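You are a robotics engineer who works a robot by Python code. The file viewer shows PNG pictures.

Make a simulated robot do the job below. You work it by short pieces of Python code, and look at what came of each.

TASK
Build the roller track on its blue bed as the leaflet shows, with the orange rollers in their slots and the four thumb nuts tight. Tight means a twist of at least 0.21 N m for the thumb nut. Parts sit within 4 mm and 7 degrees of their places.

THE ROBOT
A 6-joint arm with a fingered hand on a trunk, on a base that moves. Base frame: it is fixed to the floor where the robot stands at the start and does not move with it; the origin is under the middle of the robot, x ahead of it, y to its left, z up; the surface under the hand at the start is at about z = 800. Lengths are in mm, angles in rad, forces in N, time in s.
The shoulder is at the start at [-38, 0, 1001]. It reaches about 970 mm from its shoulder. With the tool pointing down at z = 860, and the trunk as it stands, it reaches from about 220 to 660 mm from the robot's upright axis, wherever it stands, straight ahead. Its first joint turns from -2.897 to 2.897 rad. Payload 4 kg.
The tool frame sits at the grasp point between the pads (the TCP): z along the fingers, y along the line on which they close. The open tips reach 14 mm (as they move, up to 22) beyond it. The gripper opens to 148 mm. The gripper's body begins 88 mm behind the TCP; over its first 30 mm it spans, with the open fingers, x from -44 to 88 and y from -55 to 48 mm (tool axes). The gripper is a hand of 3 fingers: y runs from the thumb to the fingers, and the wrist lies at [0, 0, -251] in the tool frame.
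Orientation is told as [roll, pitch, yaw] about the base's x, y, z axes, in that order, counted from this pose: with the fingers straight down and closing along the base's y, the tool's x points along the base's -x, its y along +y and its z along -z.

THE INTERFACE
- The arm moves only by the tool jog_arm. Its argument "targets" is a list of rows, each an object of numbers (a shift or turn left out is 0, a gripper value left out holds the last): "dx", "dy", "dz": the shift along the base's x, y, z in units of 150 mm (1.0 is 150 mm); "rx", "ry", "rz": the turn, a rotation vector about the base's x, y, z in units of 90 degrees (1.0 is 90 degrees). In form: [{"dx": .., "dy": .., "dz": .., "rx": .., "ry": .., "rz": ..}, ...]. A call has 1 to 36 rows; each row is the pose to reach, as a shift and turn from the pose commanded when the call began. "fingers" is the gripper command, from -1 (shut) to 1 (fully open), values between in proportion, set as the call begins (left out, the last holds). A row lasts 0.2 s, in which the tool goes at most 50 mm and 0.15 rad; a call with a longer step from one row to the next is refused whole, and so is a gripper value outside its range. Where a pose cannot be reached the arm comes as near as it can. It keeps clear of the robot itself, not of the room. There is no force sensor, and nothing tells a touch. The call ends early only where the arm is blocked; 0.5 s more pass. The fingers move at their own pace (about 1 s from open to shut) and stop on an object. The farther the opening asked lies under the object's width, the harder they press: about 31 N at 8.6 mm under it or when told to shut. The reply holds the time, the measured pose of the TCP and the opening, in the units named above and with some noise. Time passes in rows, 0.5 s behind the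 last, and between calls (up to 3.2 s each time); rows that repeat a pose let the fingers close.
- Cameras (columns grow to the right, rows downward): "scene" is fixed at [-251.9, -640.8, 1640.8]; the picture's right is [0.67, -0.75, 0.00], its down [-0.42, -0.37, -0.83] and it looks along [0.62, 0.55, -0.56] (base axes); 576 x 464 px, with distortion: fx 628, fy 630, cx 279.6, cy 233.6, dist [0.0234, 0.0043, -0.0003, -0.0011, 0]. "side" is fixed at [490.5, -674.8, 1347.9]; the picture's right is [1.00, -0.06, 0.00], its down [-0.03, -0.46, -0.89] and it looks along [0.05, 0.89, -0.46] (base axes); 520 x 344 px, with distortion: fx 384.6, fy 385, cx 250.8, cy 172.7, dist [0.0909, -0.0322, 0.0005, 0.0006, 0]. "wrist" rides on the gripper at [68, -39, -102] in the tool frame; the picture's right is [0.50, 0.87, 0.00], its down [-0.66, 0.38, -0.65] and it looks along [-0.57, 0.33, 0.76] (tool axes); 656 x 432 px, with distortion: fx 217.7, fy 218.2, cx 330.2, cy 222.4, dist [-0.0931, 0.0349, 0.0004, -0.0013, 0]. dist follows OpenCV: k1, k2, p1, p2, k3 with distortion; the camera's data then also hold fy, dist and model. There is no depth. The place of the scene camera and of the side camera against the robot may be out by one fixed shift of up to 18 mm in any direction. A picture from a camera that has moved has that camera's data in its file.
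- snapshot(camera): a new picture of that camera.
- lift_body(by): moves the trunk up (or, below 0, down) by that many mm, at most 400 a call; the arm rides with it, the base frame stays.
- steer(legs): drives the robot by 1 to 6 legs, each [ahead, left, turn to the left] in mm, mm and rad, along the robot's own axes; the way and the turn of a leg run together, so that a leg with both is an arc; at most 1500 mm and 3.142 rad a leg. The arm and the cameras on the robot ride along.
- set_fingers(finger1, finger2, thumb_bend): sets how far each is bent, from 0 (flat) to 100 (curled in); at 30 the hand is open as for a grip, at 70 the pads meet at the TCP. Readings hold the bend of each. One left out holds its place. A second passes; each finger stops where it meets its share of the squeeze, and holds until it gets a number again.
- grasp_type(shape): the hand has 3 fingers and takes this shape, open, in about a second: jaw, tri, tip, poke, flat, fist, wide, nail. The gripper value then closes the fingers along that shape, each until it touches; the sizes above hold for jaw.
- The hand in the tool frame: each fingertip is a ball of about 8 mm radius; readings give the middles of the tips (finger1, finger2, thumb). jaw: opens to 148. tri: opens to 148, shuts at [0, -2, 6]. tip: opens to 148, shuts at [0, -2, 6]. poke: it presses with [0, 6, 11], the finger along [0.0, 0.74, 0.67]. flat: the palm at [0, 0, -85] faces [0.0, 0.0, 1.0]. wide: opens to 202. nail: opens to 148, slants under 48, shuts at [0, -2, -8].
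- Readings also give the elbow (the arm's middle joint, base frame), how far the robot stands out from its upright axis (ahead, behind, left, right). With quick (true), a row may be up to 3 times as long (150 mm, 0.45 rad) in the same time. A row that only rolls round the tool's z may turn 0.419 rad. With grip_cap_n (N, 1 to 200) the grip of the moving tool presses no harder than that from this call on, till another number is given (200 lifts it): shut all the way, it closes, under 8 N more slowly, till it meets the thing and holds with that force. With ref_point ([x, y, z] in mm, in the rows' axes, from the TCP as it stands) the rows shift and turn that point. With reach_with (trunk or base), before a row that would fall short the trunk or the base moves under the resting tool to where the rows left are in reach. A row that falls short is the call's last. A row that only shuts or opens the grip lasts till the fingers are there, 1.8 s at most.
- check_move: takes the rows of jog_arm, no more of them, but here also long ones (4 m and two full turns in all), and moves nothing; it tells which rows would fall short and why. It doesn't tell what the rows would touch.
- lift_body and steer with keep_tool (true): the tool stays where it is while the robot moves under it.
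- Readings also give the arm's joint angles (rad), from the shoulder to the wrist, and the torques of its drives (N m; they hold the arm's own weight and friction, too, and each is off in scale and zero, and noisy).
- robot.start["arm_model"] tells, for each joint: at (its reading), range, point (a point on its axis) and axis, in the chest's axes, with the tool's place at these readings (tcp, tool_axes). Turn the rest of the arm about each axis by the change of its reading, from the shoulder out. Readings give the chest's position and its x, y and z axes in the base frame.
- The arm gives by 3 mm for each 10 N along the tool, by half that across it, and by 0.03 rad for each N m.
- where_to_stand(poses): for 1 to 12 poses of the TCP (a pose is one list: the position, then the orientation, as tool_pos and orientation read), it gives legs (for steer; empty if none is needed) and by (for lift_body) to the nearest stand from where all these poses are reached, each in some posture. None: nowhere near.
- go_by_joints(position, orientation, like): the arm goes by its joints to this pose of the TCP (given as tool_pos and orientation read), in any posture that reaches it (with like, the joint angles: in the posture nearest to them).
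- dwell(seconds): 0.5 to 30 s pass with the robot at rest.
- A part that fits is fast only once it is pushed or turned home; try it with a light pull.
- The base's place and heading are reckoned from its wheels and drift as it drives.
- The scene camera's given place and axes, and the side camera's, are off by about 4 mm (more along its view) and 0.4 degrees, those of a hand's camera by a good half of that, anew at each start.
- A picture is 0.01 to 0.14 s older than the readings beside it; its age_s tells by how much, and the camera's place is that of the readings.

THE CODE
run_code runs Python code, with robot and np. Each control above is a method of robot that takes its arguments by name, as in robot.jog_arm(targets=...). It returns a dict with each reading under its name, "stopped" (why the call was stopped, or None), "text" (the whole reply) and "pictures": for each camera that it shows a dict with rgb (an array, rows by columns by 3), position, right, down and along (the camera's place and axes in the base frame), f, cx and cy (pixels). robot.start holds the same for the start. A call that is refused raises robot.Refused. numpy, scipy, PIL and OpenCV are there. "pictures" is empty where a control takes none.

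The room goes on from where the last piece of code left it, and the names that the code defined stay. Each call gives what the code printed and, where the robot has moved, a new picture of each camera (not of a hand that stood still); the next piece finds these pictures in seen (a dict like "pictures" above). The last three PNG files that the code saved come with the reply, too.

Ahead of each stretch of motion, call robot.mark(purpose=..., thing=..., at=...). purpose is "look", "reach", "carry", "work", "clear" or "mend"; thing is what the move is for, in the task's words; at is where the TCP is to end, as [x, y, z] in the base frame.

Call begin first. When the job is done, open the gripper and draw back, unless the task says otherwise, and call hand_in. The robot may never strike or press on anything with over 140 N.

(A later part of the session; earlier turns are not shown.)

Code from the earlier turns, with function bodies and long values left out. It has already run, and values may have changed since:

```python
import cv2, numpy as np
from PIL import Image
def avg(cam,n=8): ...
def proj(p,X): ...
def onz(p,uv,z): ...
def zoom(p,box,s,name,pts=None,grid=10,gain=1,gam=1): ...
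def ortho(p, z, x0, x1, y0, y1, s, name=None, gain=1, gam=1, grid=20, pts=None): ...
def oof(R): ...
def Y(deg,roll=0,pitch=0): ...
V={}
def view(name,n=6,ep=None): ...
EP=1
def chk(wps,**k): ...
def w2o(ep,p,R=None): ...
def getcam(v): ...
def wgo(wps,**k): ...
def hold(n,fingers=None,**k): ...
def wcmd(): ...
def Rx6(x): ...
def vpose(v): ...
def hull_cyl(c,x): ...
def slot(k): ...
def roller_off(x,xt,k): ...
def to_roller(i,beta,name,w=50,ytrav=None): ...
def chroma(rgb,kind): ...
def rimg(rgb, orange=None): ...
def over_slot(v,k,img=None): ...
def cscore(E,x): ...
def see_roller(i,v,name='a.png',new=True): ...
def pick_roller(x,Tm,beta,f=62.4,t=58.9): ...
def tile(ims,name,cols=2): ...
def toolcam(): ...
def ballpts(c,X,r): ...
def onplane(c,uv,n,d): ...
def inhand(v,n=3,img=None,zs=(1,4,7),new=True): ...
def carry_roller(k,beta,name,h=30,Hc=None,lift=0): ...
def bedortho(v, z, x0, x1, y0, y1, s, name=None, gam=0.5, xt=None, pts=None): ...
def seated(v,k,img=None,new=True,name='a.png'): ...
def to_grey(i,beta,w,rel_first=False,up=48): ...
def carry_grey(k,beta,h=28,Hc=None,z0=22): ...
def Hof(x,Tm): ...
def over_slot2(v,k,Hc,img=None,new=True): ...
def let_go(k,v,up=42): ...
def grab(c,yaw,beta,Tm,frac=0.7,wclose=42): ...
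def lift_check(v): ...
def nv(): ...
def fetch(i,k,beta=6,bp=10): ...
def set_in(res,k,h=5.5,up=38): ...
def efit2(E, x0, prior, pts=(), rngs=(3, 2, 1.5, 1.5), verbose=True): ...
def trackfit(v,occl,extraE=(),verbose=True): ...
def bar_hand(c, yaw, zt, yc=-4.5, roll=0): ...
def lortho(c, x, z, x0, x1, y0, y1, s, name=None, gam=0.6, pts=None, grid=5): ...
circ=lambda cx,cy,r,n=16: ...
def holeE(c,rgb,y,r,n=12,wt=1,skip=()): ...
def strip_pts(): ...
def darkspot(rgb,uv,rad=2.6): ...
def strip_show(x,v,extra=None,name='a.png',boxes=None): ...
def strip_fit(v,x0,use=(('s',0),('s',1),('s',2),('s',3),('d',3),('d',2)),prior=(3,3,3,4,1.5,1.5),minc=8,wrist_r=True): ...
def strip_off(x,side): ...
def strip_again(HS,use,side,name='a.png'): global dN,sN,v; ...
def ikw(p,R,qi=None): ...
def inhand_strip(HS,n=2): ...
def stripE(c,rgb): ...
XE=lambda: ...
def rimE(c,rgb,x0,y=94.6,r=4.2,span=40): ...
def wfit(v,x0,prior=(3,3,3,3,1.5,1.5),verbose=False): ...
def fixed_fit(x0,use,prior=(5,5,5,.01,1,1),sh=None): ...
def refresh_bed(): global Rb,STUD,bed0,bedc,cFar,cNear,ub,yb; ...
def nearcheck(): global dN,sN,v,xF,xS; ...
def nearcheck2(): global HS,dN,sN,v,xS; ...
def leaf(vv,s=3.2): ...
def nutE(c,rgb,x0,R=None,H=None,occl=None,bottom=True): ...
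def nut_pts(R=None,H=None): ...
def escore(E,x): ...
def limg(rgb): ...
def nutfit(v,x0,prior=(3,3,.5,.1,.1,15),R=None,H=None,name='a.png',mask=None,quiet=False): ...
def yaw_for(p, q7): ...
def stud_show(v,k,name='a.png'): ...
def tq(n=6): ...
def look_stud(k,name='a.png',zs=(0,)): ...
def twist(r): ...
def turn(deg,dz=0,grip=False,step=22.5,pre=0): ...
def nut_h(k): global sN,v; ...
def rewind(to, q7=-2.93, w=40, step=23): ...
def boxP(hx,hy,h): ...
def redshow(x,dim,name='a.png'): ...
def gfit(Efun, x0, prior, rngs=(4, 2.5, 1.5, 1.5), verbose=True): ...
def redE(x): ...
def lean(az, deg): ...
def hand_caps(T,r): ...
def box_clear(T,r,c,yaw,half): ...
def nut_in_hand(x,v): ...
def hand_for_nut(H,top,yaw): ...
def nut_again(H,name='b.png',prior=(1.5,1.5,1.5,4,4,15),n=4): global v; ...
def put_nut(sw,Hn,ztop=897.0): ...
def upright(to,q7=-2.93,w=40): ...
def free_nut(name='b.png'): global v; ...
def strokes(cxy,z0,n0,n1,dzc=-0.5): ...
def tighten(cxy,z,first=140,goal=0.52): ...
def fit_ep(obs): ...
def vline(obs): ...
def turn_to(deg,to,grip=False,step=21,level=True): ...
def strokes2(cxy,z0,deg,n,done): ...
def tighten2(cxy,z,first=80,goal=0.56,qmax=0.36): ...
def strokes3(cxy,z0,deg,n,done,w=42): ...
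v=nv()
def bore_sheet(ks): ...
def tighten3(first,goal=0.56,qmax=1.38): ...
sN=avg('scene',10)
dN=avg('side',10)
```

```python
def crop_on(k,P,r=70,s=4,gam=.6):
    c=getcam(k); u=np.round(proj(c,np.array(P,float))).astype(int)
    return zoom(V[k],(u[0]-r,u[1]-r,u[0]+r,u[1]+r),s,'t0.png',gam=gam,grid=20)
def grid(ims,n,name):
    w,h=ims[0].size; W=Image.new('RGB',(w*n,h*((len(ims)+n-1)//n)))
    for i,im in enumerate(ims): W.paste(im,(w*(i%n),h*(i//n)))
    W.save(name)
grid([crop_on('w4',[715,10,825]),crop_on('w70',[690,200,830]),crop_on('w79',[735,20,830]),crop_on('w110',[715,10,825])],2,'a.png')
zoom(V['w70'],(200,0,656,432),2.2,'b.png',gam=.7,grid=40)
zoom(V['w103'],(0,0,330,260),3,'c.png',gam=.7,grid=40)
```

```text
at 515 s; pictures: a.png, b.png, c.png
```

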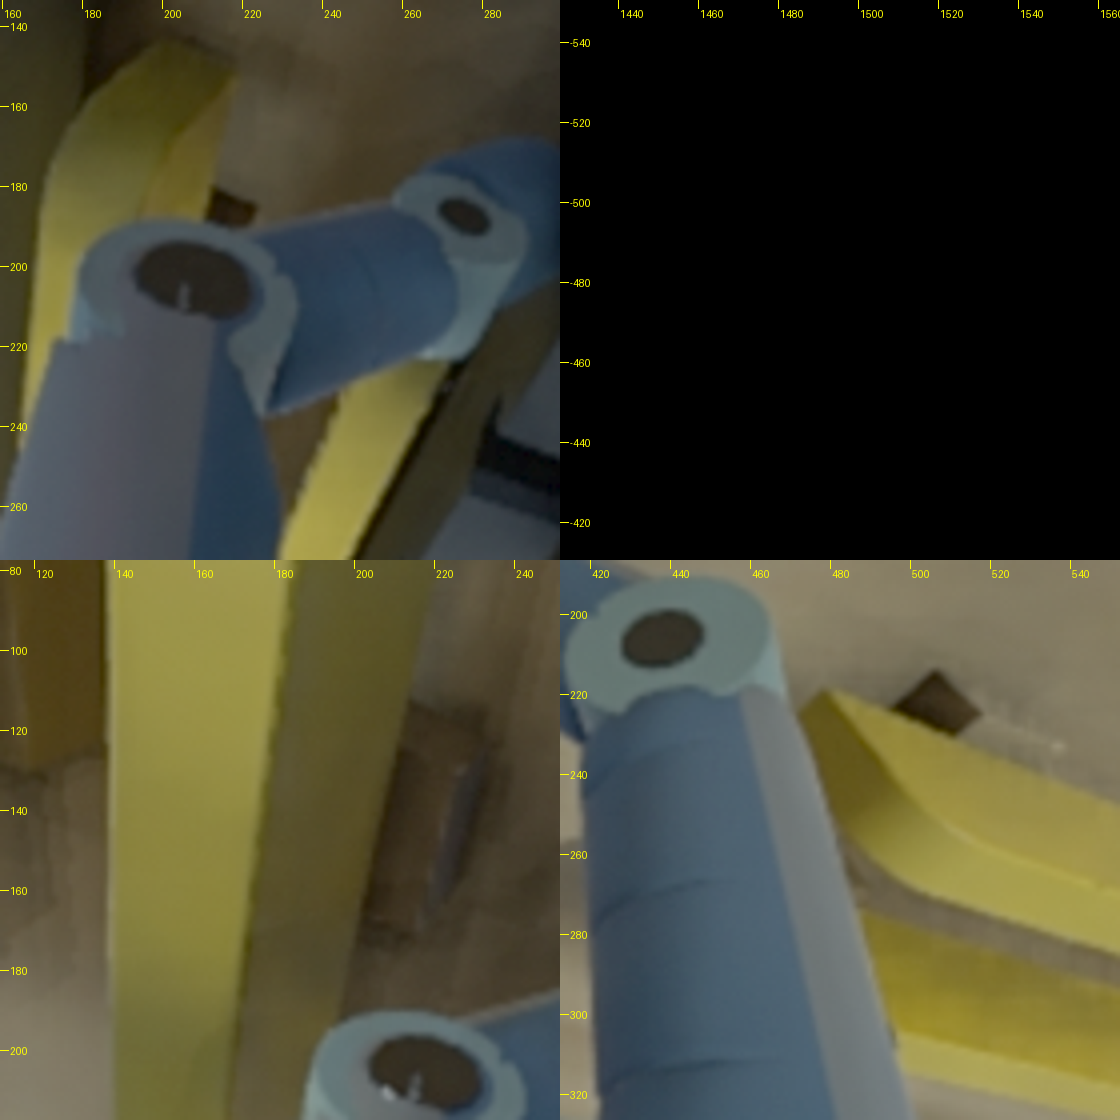

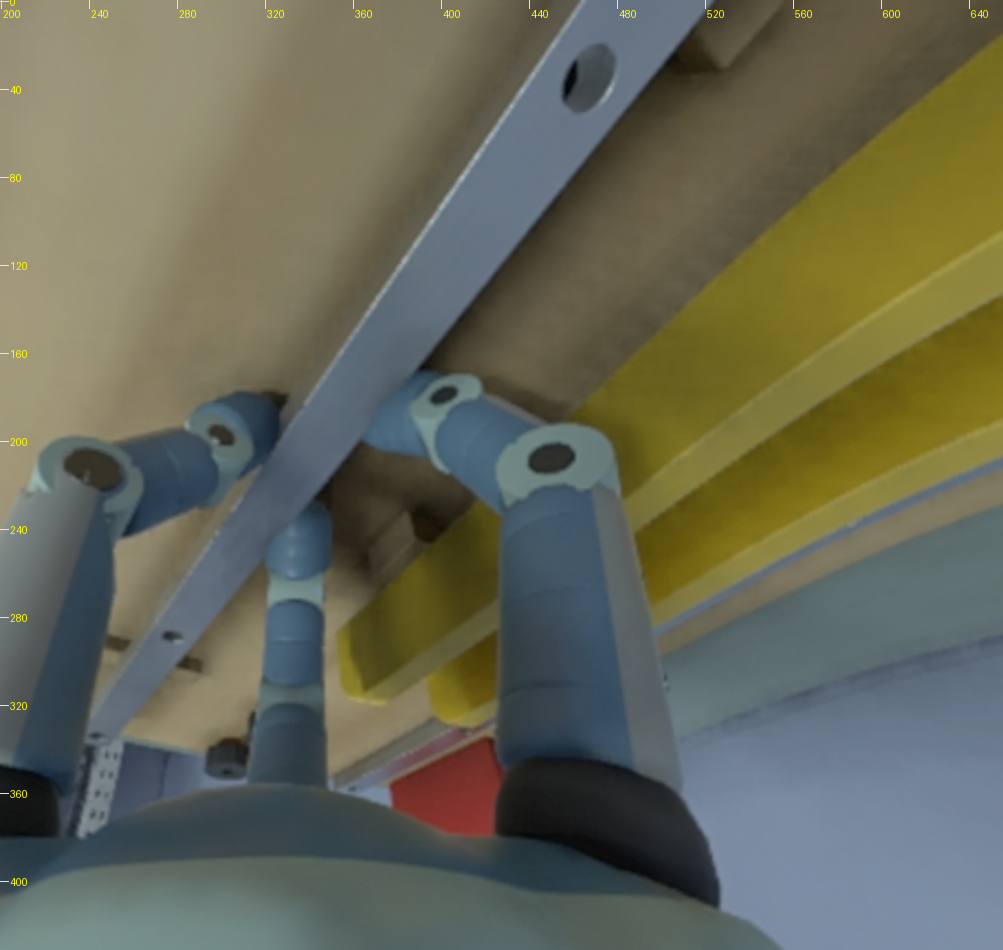

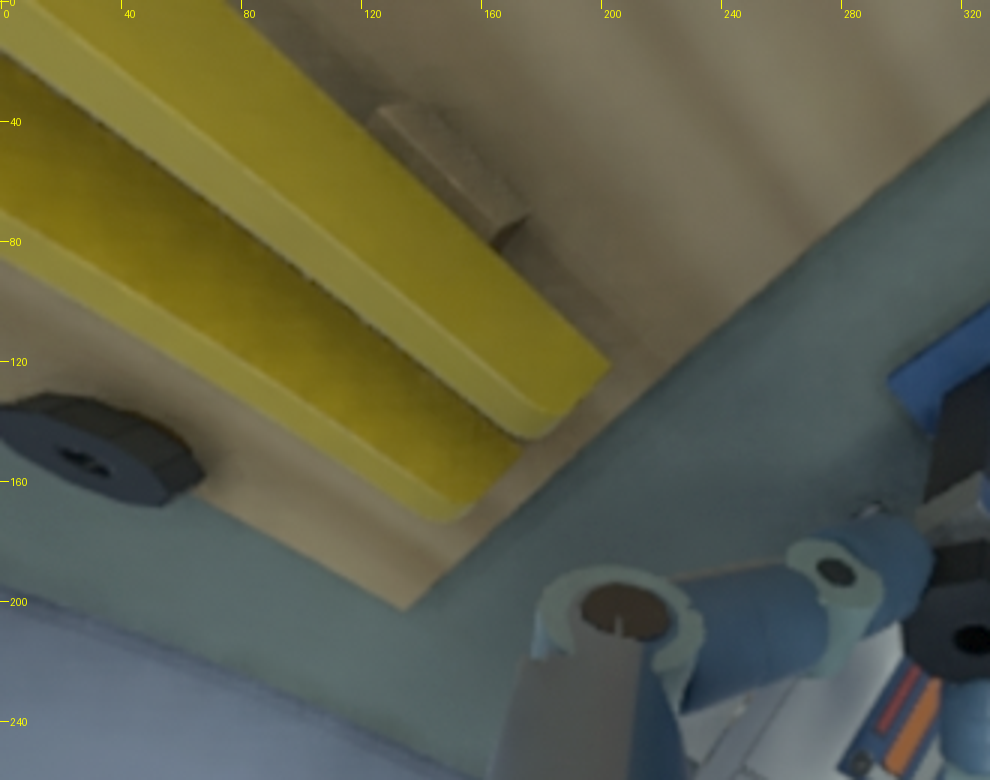

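```python
LA=np.array([625,749,804.]); LB=np.array([652,331,804.]); lu=(LB-LA)/np.linalg.norm(LB-LA); ln_=np.array([-lu[1],lu[0],0]); ln_*=np.sign(ln_[0]); lv=ln_*0.5+np.array([0,0,.866])
def leaf(k,a0,a1,b0,b1,s):
    c=getcam(k); A,B=np.meshgrid(np.arange(a0,a1,1/s),np.arange(b1,b0,-1/s)); P=LA+A[...,None]*lu+B[...,None]*lv
    uv=proj(c,P).astype(np.float32); bad=((P-c['position'])@c['along'])<0.3*np.linalg.norm(P-c['position'],axis=-1); uv[bad]=-10
    im=cv2.remap(V[k]['rgb'] if k in V else sN['rgb'],uv[...,0],uv[...,1],cv2.INTER_CUBIC); return Image.fromarray((np.clip(im/255*1.3,0,1)**.7*255).astype(np.uint8))
cand=[]
for k in V:
    c=getcam(k)
    for nm,(a,b) in dict(s7=(260,130),s8=(365,130),top=(310,45)).items():
        P=LA+a*lu+b*lv; d=P-c['position']; u=proj(c,P)
        if d@c['along']>.4*np.linalg.norm(d) and 20<u[0]<636 and 20<u[1]<345 and not(130<u[0]<520 and u[1]>170): cand.append((nm,int(np.linalg.norm(d)),k,u.astype(int).tolist()))
for nm in('s7','s8','top'): print(sorted([c for c in cand if c[0]==nm])[:8])
leaf('s',0,420,0,297,2.6).save('a.png')
```

```text
[('s7', 306, 'w59', [111, 315]), ('s7', 311, 'w60', [127, 298]), ('s7', 323, 'w63', [49, 297]), ('s7', 327, 'w64', [77, 278]), ('s7', 341, 'w87', [580, 323]), ('s7', 354, 'w68', [32, 252])]
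[('s8', 307, 'w39', [89, 323]), ('s8', 307, 'w40', [89, 323]), ('s8', 308, 'w33', [93, 316]), ('s8', 309, 'w42', [111, 302]), ('s8', 328, 'w55', [32, 299]), ('s8', 332, 'w56', [57, 280])]
[('top', 316, 'w59', [125, 218]), ('top', 341, 'w63', [75, 196]), ('top', 346, 'w64', [96, 186]), ('top', 380, 'w68', [57, 161])]
at 515 s; pictures: a.png
```

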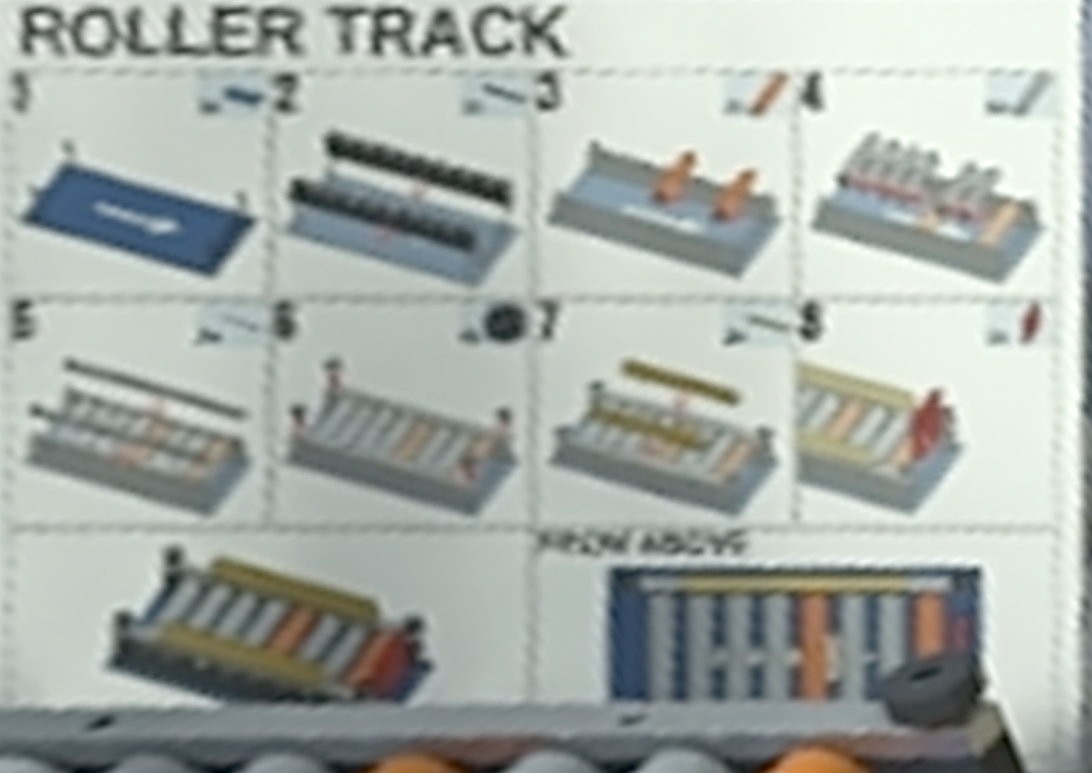

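```python
def leafscore(k,a,b):
    c=getcam(k); P=LA+a*lu+b*lv; d=P-c['position']; u=proj(c,P)
    return (int(np.linalg.norm(d)),k,u.astype(int).tolist()) if d@c['along']>.4*np.linalg.norm(d) and 5<u[0]<650 and 5<u[1]<355 else None
for ab in((260,130),(365,130),(310,45),(110,55)):
    print(ab,sorted([x for x in (leafscore(k,*ab) for k in V) if x])[:14])
grid([leaf('w59',200,420,0,190,3),leaf('w39',200,420,0,190,3),leaf('w115',0,220,0,190,3),leaf('w77',200,420,0,190,3)],2,'a.png')
```

```text
(260, 130) [(206, 'w75', [441, 330]), (210, 'w74', [435, 319]), (213, 'w76', [473, 237]), (215, 'w72', [431, 306]), (217, 'w73', [430, 300]), (227, 'w25', [413, 287]), (237, 'w24', [406, 267]), (247, 'w23', [400, 247]), (279, 'w111', [187, 289]), (279, 'w112', [188, 289]), (291, 'w33', [205, 348]), (291, 'w39', [205, 353]), (291, 'w40', [205, 353]), (293, 'w55', [157, 340])]
(365, 130) [(209, 'w111', [143, 212]), (209, 'w112', [143, 212]), (232, 'w103', [260, 308]), (245, 'w102', [267, 273]), (255, 'w76', [391, 298]), (281, 'w72', [360, 347]), (282, 'w73', [360, 343]), (289, 'w25', [347, 330]), (291, 'w46', [185, 340]), (294, 'w51', [149, 334]), (296, 'w24', [345, 312]), (296, 'w48', [200, 323]), (300, 'w52', [159, 316]), (303, 'w23', [343, 294])]
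(310, 45) [(229, 'w26', [346, 294]), (230, 'w107', [168, 190]), (230, 'w108', [166, 189]), (231, 'w106', [166, 190]), (232, 'w105', [166, 189]), (233, 'w104', [168, 186]), (239, 'w75', [349, 274]), (245, 'w74', [348, 268]), (247, 'w76', [377, 206]), (255, 'w73', [348, 256]), (256, 'w72', [351, 258]), (262, 'w25', [335, 247]), (269, 'w41', [184, 279]), (270, 'w111', [240, 213])]
(110, 55) [(182, 'w26', [574, 131]), (187, 'w75', [550, 101]), (193, 'w74', [535, 100]), (207, 'w72', [524, 99]), (207, 'w73', [518, 94]), (219, 'w25', [493, 100]), (235, 'w24', [476, 92]), (249, 'w115', [290, 268]), (253, 'w23', [464, 81]), (279, 'w63', [245, 290]), (284, 'w67', [207, 271]), (285, 'w59', [283, 305]), (289, 'w64', [253, 277]), (294, 'w60', [286, 293])]
at 515 s; pictures: a.png
```

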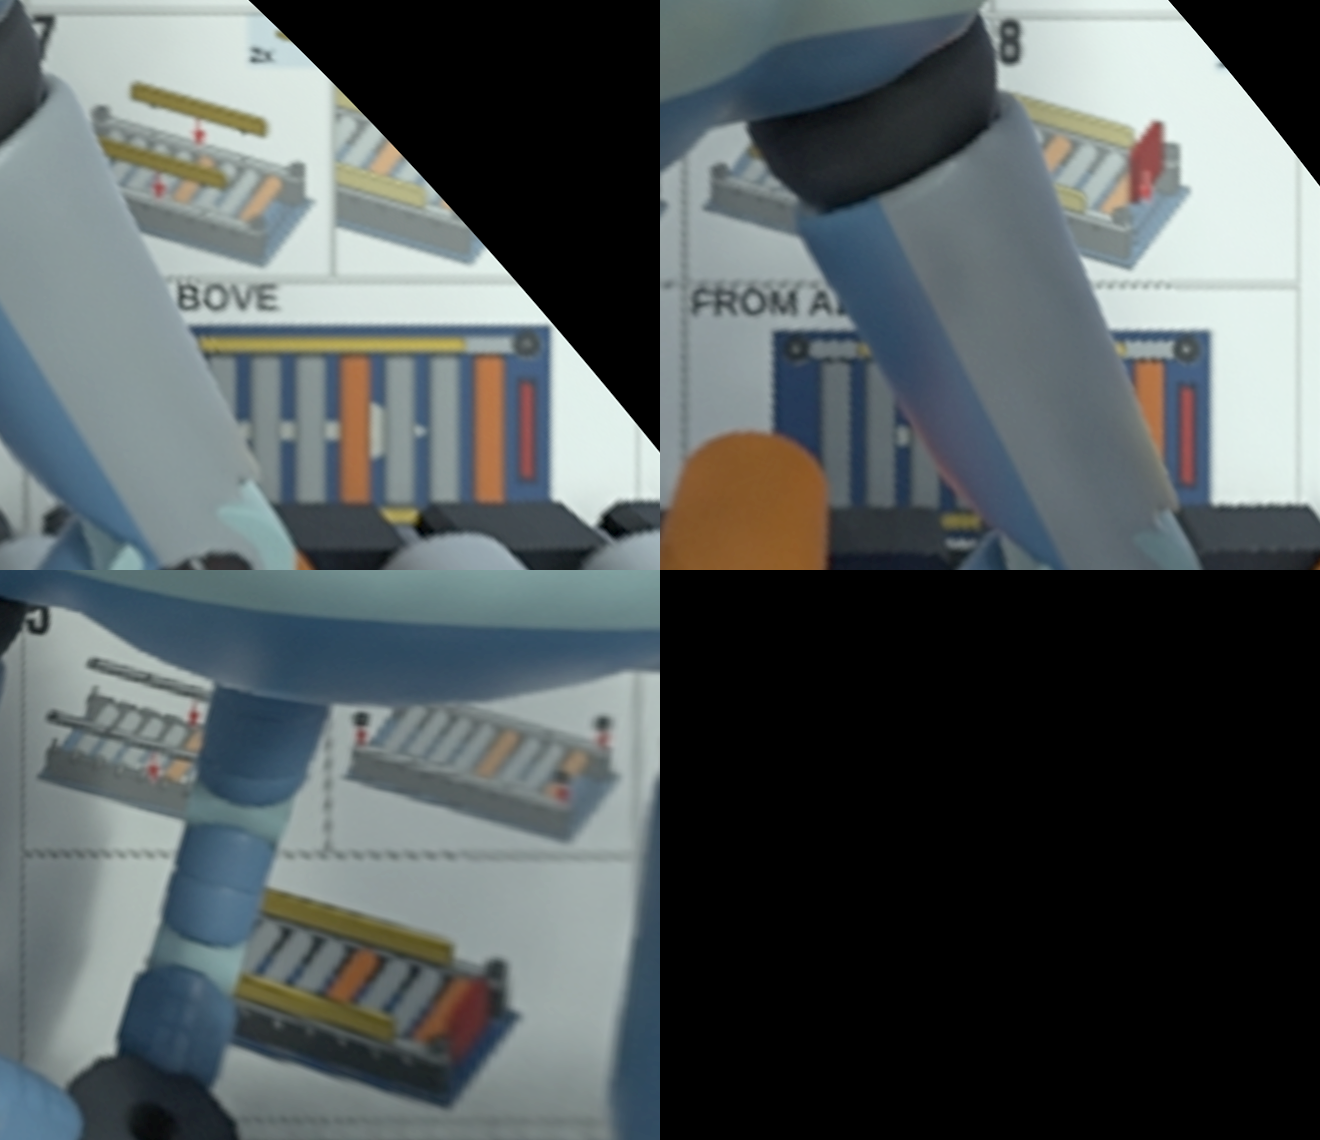

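```python
def guideP(D):
    hx,hy,h,r=D; P=[]
    for sx in(-1,1):
        P+=[[sx*hx,y,0] for y in np.linspace(-hy+r,hy-r,15)]+[[sx*hx,y,-h] for y in np.linspace(-hy,hy,15)]
        for sy in(-1,1):
            P+=[[sx*hx,sy*(hy-r+r*np.sin(a)),-r+r*np.cos(a)] for a in np.radians([30,60,90])]+[[sx*hx,sy*hy,-(h+r)/2]]
    for sy in(-1,1): P+=[[0,sy*94.6,-h-z] for z in(0,5,10)]
    return np.array(P,float)
GD=np.array([5.5,136,34,10]); xG1=np.array([690.8,113,852,0,0,2.5]); xG2=np.array([736.2,115,852,0,0,2.5])
def gshow(k,xs,box,s,name,D=None,gam=.7):
    c=getcam(k); P=np.vstack([guideP(GD if D is None else D)@Rx6(x).T+x[:3] for x in xs]); d=P-c['position']; P=P[d@c['along']>.3*np.linalg.norm(d,axis=1)]
    return zoom({'s':sN,'d':dN}[k] if k in('s','d') else V[k],box,s,name,pts=proj(c,P),gam=gam,grid=0)
gshow('s',[xG1,xG2],(255,185,395,275),8,'a.png'); gshow('w103',[xG1,xG2],(0,0,260,200),4,'b.png'); gshow('w110',[xG1,xG2],(440,180,656,380),5,'c.png')
```

```text
at 515 s; pictures: a.png, b.png, c.png
```

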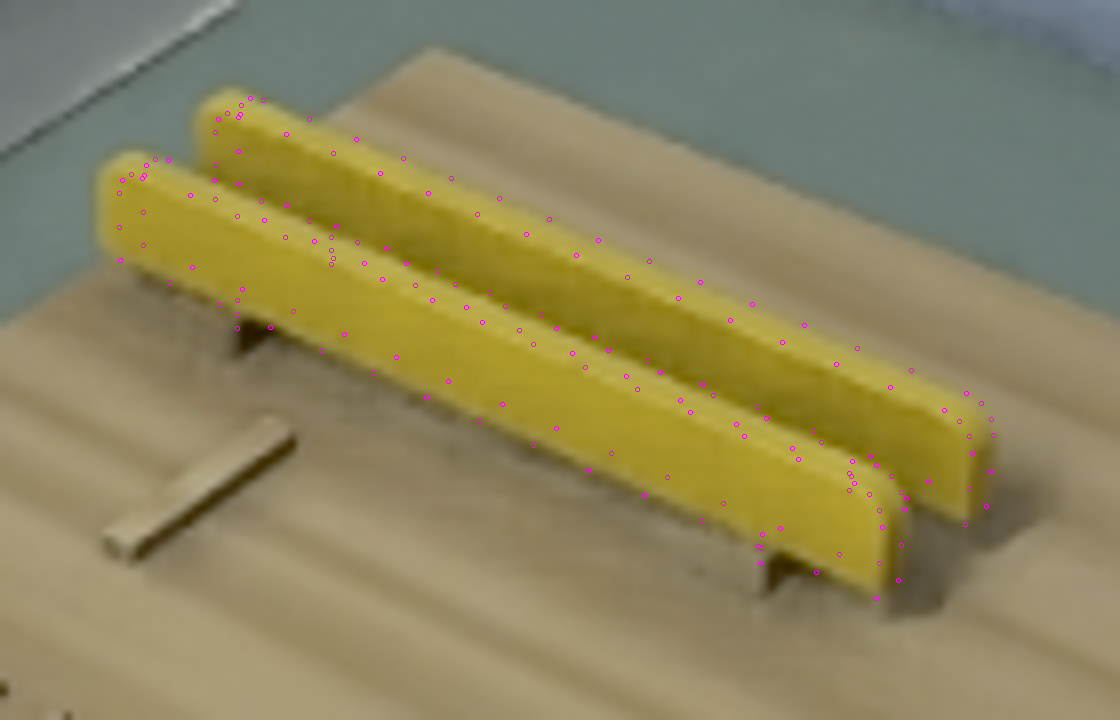

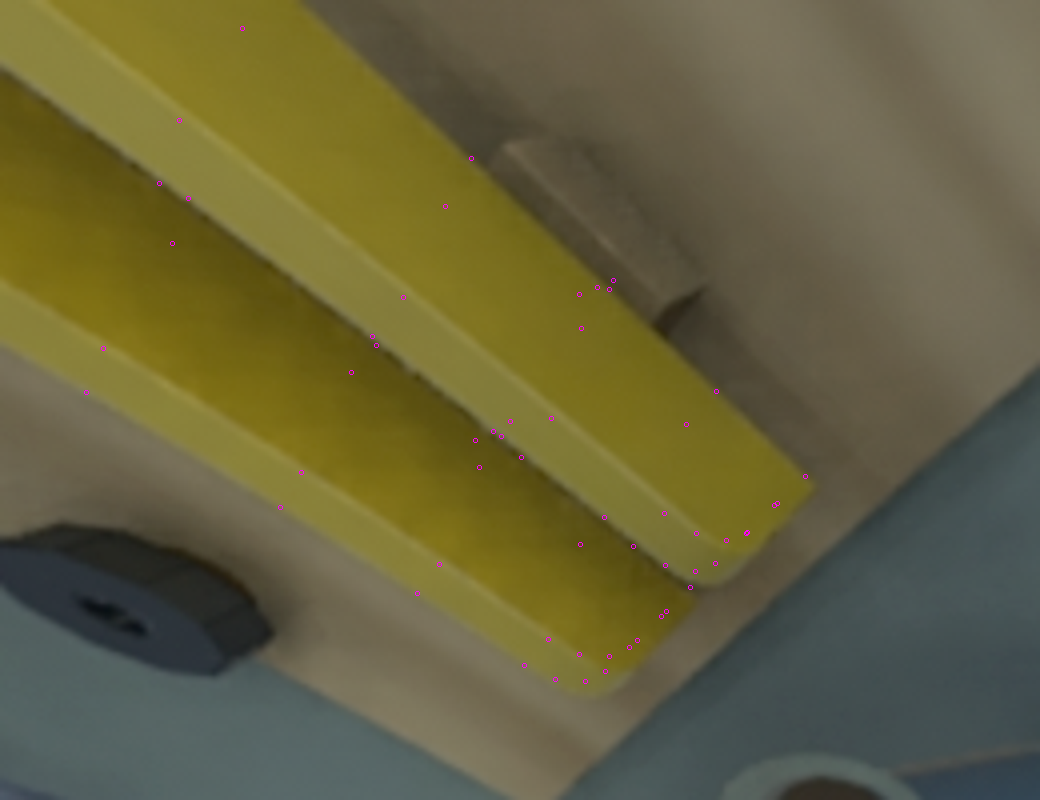

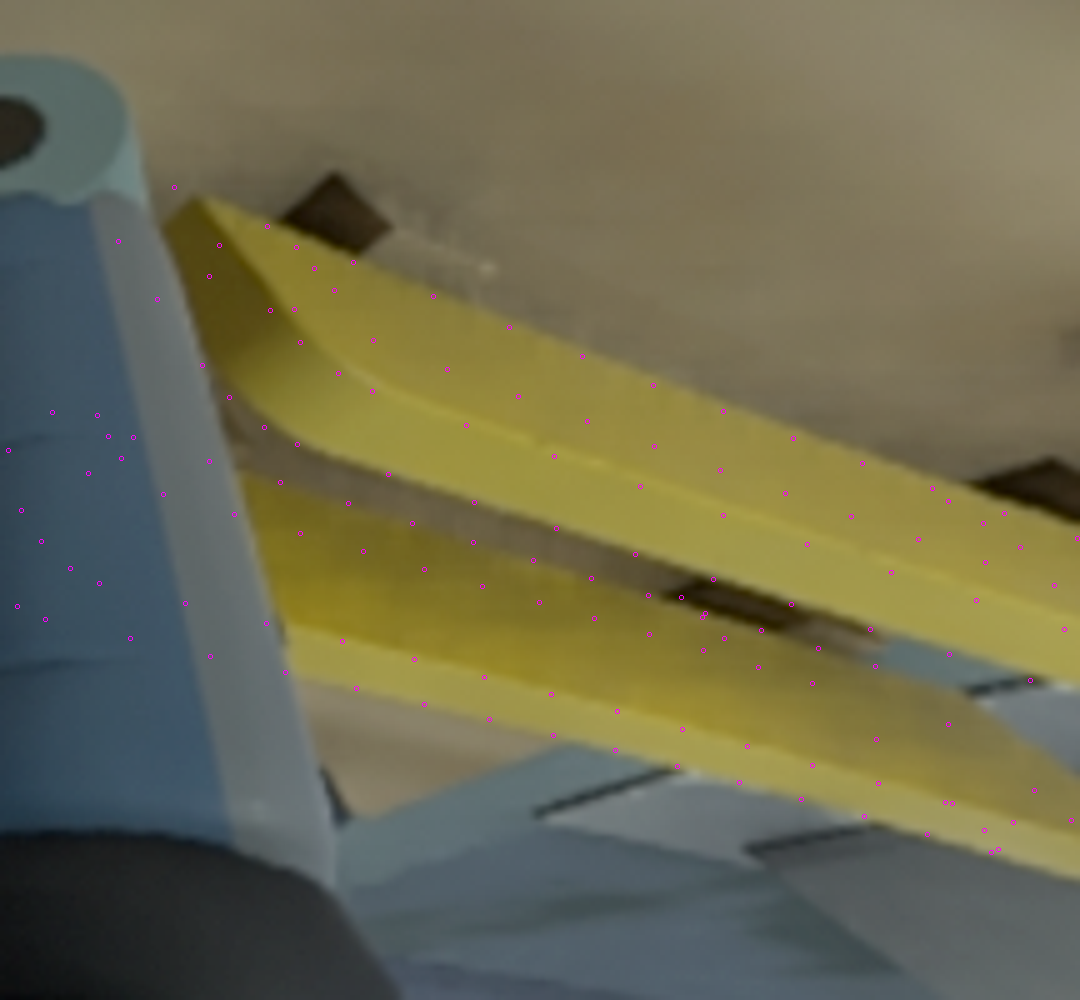

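```python
c=getcam('w103'); f=lambda u,v,z:np.round(onz(c,np.array([u/4-.5,v/4-.5]),z),1)
print('block base',f(540,137,808.3),f(706,288,808.3),'top',f(505,150,818),f(662,308,818),'guide end',f(815,487,818),f(690,605,818))
c=getcam('w110'); f=lambda u,v,z:np.round(onz(c,np.array([440+u/5-.5,180+v/5-.5]),z),1)
print('block base',f(335,170,808.3),'top',f(392,228,818),f(492,268,818),'guide end',f(200,197,818),f(163,232,818),'2nd block',f(1052,458,808.3))
c=getcam('s'); f=lambda u,v,z:np.round(onz(c,np.array([255+u/8-.5,185+v/8-.5]),z),1)
print('scene blocks',f(235,355,808.3),f(767,596,808.3),'ends',f(100,253,818),f(884,598,818))
c=getcam('d'); f=lambda u,v,z:np.round(onz(c,np.array([285+u/10-.5,165+v/10-.5]),z),1)
print('side blocks',f(167,360,808.3),f(355,807,808.3),'ends',f(427,852,818),f(485,852,818))
for k in['w102','w77','w69','w71','w109']: pass
grid([gshow('w102',[xG1,xG2],(60,0,260,160),3,'t0.png'),gshow('w77',[xG1,xG2],(330,60,530,220),3,'t0.png'),gshow('w71',[xG1,xG2],(300,160,500,320),3,'t0.png'),gshow('w109',[xG1,xG2],(400,150,600,310),3,'t0.png')],2,'a.png')
```

```text
block base [676.2 191.6 808.3] [672.5 217.  808.3] top [675.9 192.4 818. ] [675.7 216.1 818. ] guide end [679.4 251.1 818. ] [729.1 253.1 818. ]
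block base [681.2   9.2 808.3] top [682.3  14.7 818. ] [680.8  37.8 818. ] guide end [690.9 -18.1 818. ] [698.  -17.7 818. ] 2nd block [671.7 201.2 808.3]
scene blocks [675.  198.2 808.3] [683.3   7.5 808.3] ends [678.4 256.2 818. ] [693.  -24.5 818. ]
side blocks [673.  197.8 808.3] [681.1   8.  808.3] ends [689.6 -20.1 818. ] [701.9 -20.7 818. ]
at 515 s; pictures: t0.png, a.png
```

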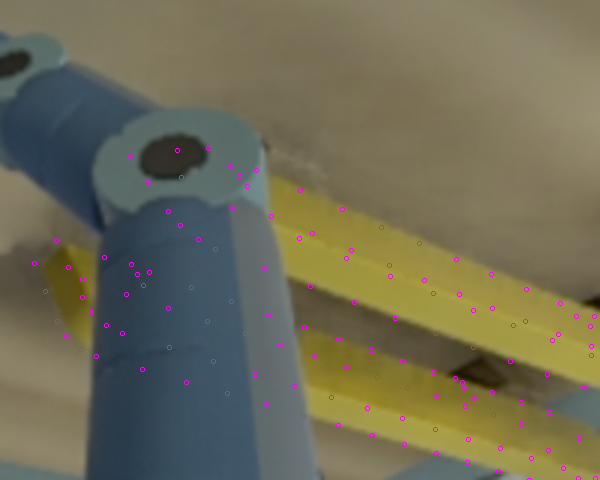

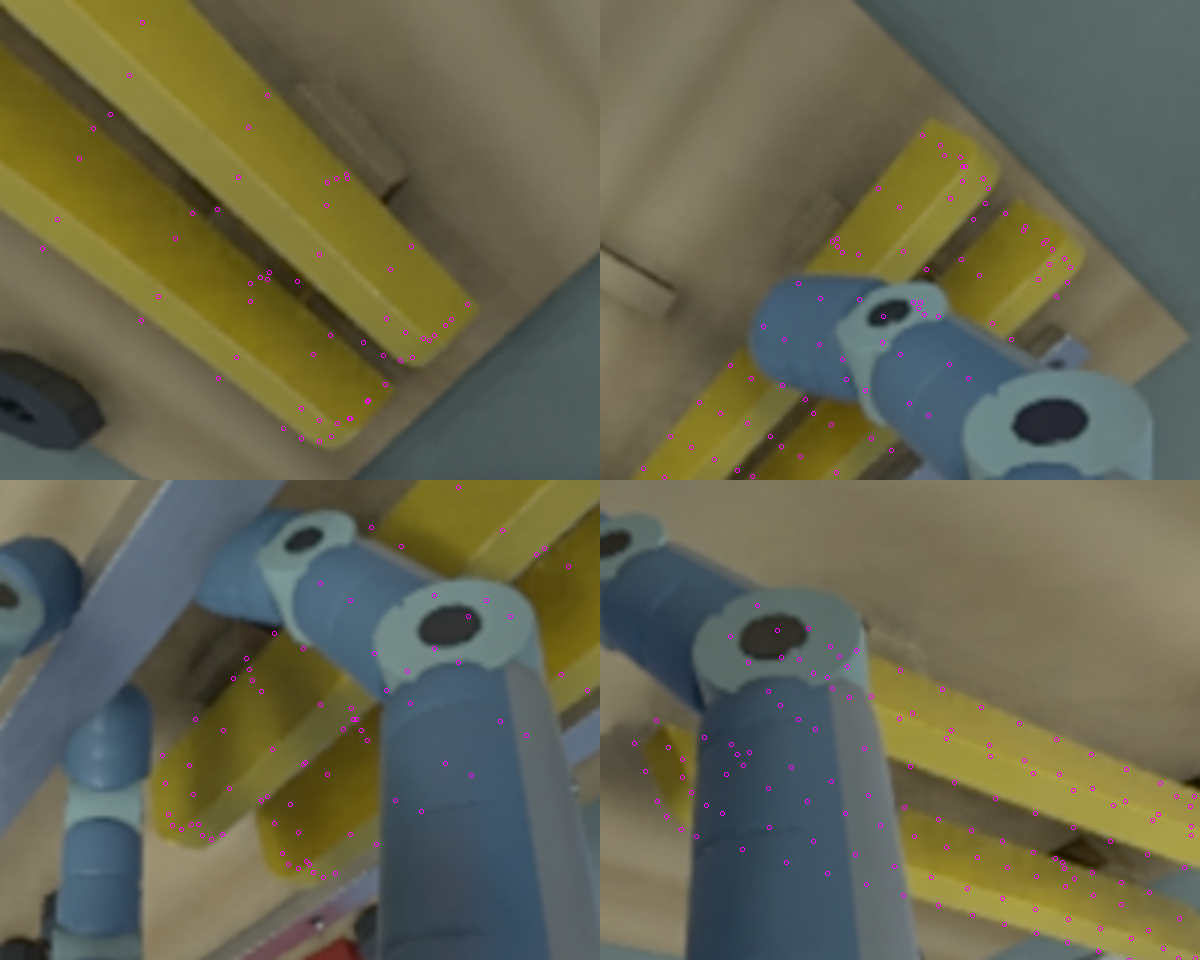

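```python
GD=np.array([5.5,137.3,33,10]); xG1=np.array([690.0,115.3,852,0,0,2.5]); xG2=np.array([735.5,117.3,852,0,0,2.5])
pg,Rg=bar_hand(xG1[:2],2.5,838,yc=2.0); ph=pg+[0,0,48]
p,R=wcmd(); print(np.degrees(oof(R)),pg)
wps=[(p+[0,-2,48],R),(np.array([480,520,965.]),Y(-25)),(np.array([660,180,930.]),Y(-80)),(ph+[0,4,12],Rg),(ph,Rg)]
print(chk([w2o(EP,a,b) for a,b in wps+[(pg,Rg)]]))
robot.mark(purpose='clear',thing='fourth thumb nut',at=[float(x) for x in w2o(EP,wps[0][0])])
r=hold(2,fingers=64,quiet=True)
robot.mark(purpose='reach',thing='first yellow guide',at=[float(x) for x in w2o(EP,pg)])
r=wgo(wps,blend=30)
v=nv(); view(v,6); gshow(v,[xG1,xG2],(0,0,656,432),1.9,'a.png')
```

```text
[ 0.     0.    14.947] [688.002 115.213 844.   ]
every row is in reach
  err [-2.6  0.  -0.3] [0.17 0.23 0.12] rows 2
t 521.3 stopped: None | pos [689.7, 117.9, 893.1] ori [-0.001, 0.004, -1.513] w 63.8 
  tips [[34.8, 20.1, 6.6], [-34.2, 20.0, 5.2], [-0.2, -40.1, 6.3]] bend [53.0, 53.0, 53.0] 
  q [0.192, 0.894, 0.0, 1.239, 0.028, 0.911, -0.255] tq [-0.46, -21.61, -1.36, -5.89, -0.23, -0.13, 0.18] 
  base [86.4, 232.4, 0.008] chest [38.5, 229.5, 1156.5] [0.995, 0.0094, -0.0993] travel [-300.0, 17.0] out [656.0, 260.0, 334.0, 260.0]
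  err [ 0.6 -0.6  1.1] [0.23 0.07 0.18] rows 19
at 521 s; pictures: scene, wrist, side, a.png
```

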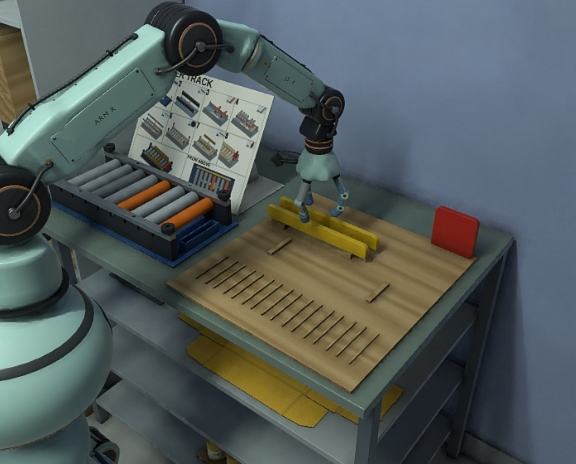

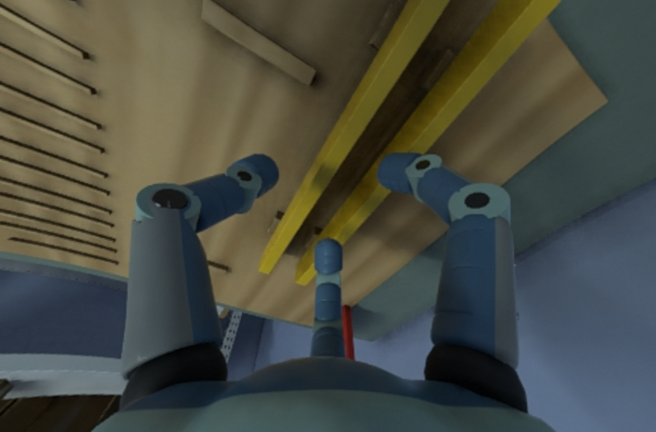

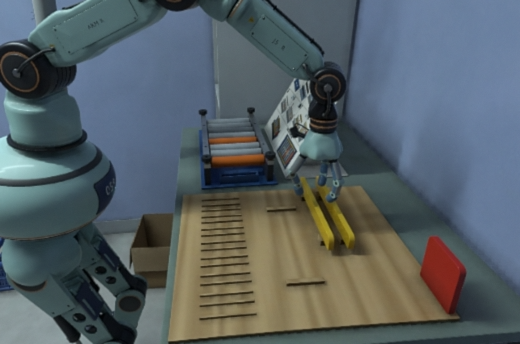

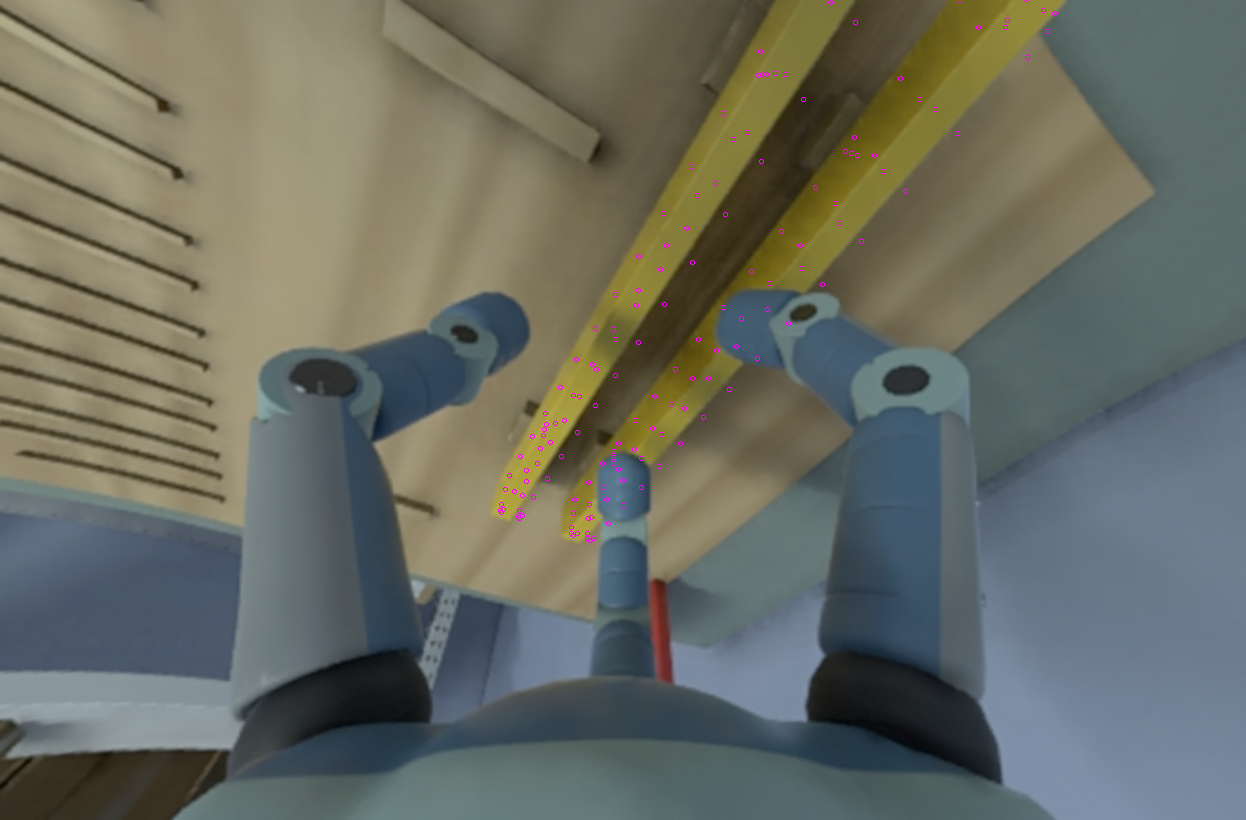

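```python
c=getcam(v)
i1=ortho(c,852,660,760,-40,260,4,gam=.7,grid=10); i2=ortho(c,818,660,760,-40,260,4,gam=.7,grid=10)
W=Image.new('RGB',(1200,800)); W.paste(i1,(0,0)); W.paste(i2,(0,400)); W.save('a.png'); print(c['position'])
```

```text
[647.511 180.634 995.074]
at 521 s; pictures: a.png
```

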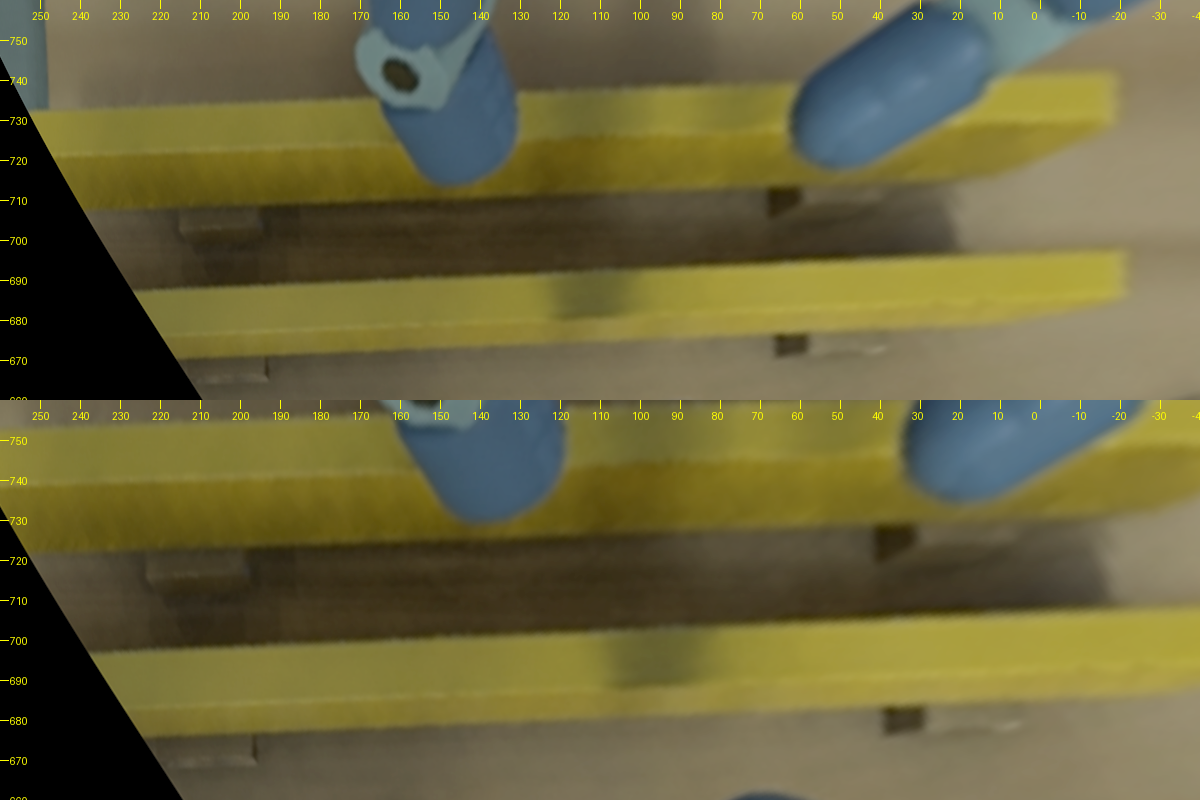

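```python
vH=v; xG1=np.array([686.3,113.2,852,0,0,2.4]); xG2=np.array([731.2,115.0,852,0,0,2.4])
pg,Rg=bar_hand(xG1[:2],2.4,838.5,yc=2.0); Tm=vpose(v); e=Tm[0]-wcmd()[0]; print(pg,e)
r=wgo([(pg+[0,0,28],Rg),(pg+[0,0,0.5],Rg)],v=18,blend=5)
v=nv(); view(v,6); gshow(v,[xG1,xG2],(0,0,656,432),1.9,'a.png'); c=getcam(v)
i1=ortho(c,852,660,760,-40,260,4,gam=.7,grid=10); i2=ortho(c,818,660,760,-40,260,4,gam=.7,grid=10)
W=Image.new('RGB',(1200,800)); W.paste(i1,(0,0)); W.paste(i2,(0,400)); W.save('b.png'); print(c['position'],vpose(v)[0])
```

```text
[684.302 113.116 844.5  ] [ 0.078 -0.283  1.22 ]
t 522.6 stopped: None | pos [684.8, 117.4, 844.0] ori [0.0, 0.002, -1.521] w 63.8 
  tips [[34.8, 20.1, 6.6], [-34.2, 20.0, 5.2], [-0.2, -40.1, 6.3]] bend [53.0, 53.0, 53.0] 
  q [0.194, 0.967, 0.0, 1.248, 0.03, 0.831, -0.251] tq [0.02, -22.08, -1.31, -5.6, -0.12, -0.15, 0.15] 
  base [86.4, 232.4, 0.008] chest [38.5, 229.6, 1156.5] [0.995, 0.0094, -0.0994] travel [-300.0, 17.0] out [653.0, 260.0, 334.0, 260.0]
  err [-0.6  1.  -1. ] [ 0.11  0.01 -0.18] rows 5
[643.594 179.161 945.475] [683.592 112.73  843.866]
at 523 s; pictures: scene, wrist, side, a.png, b.png
```

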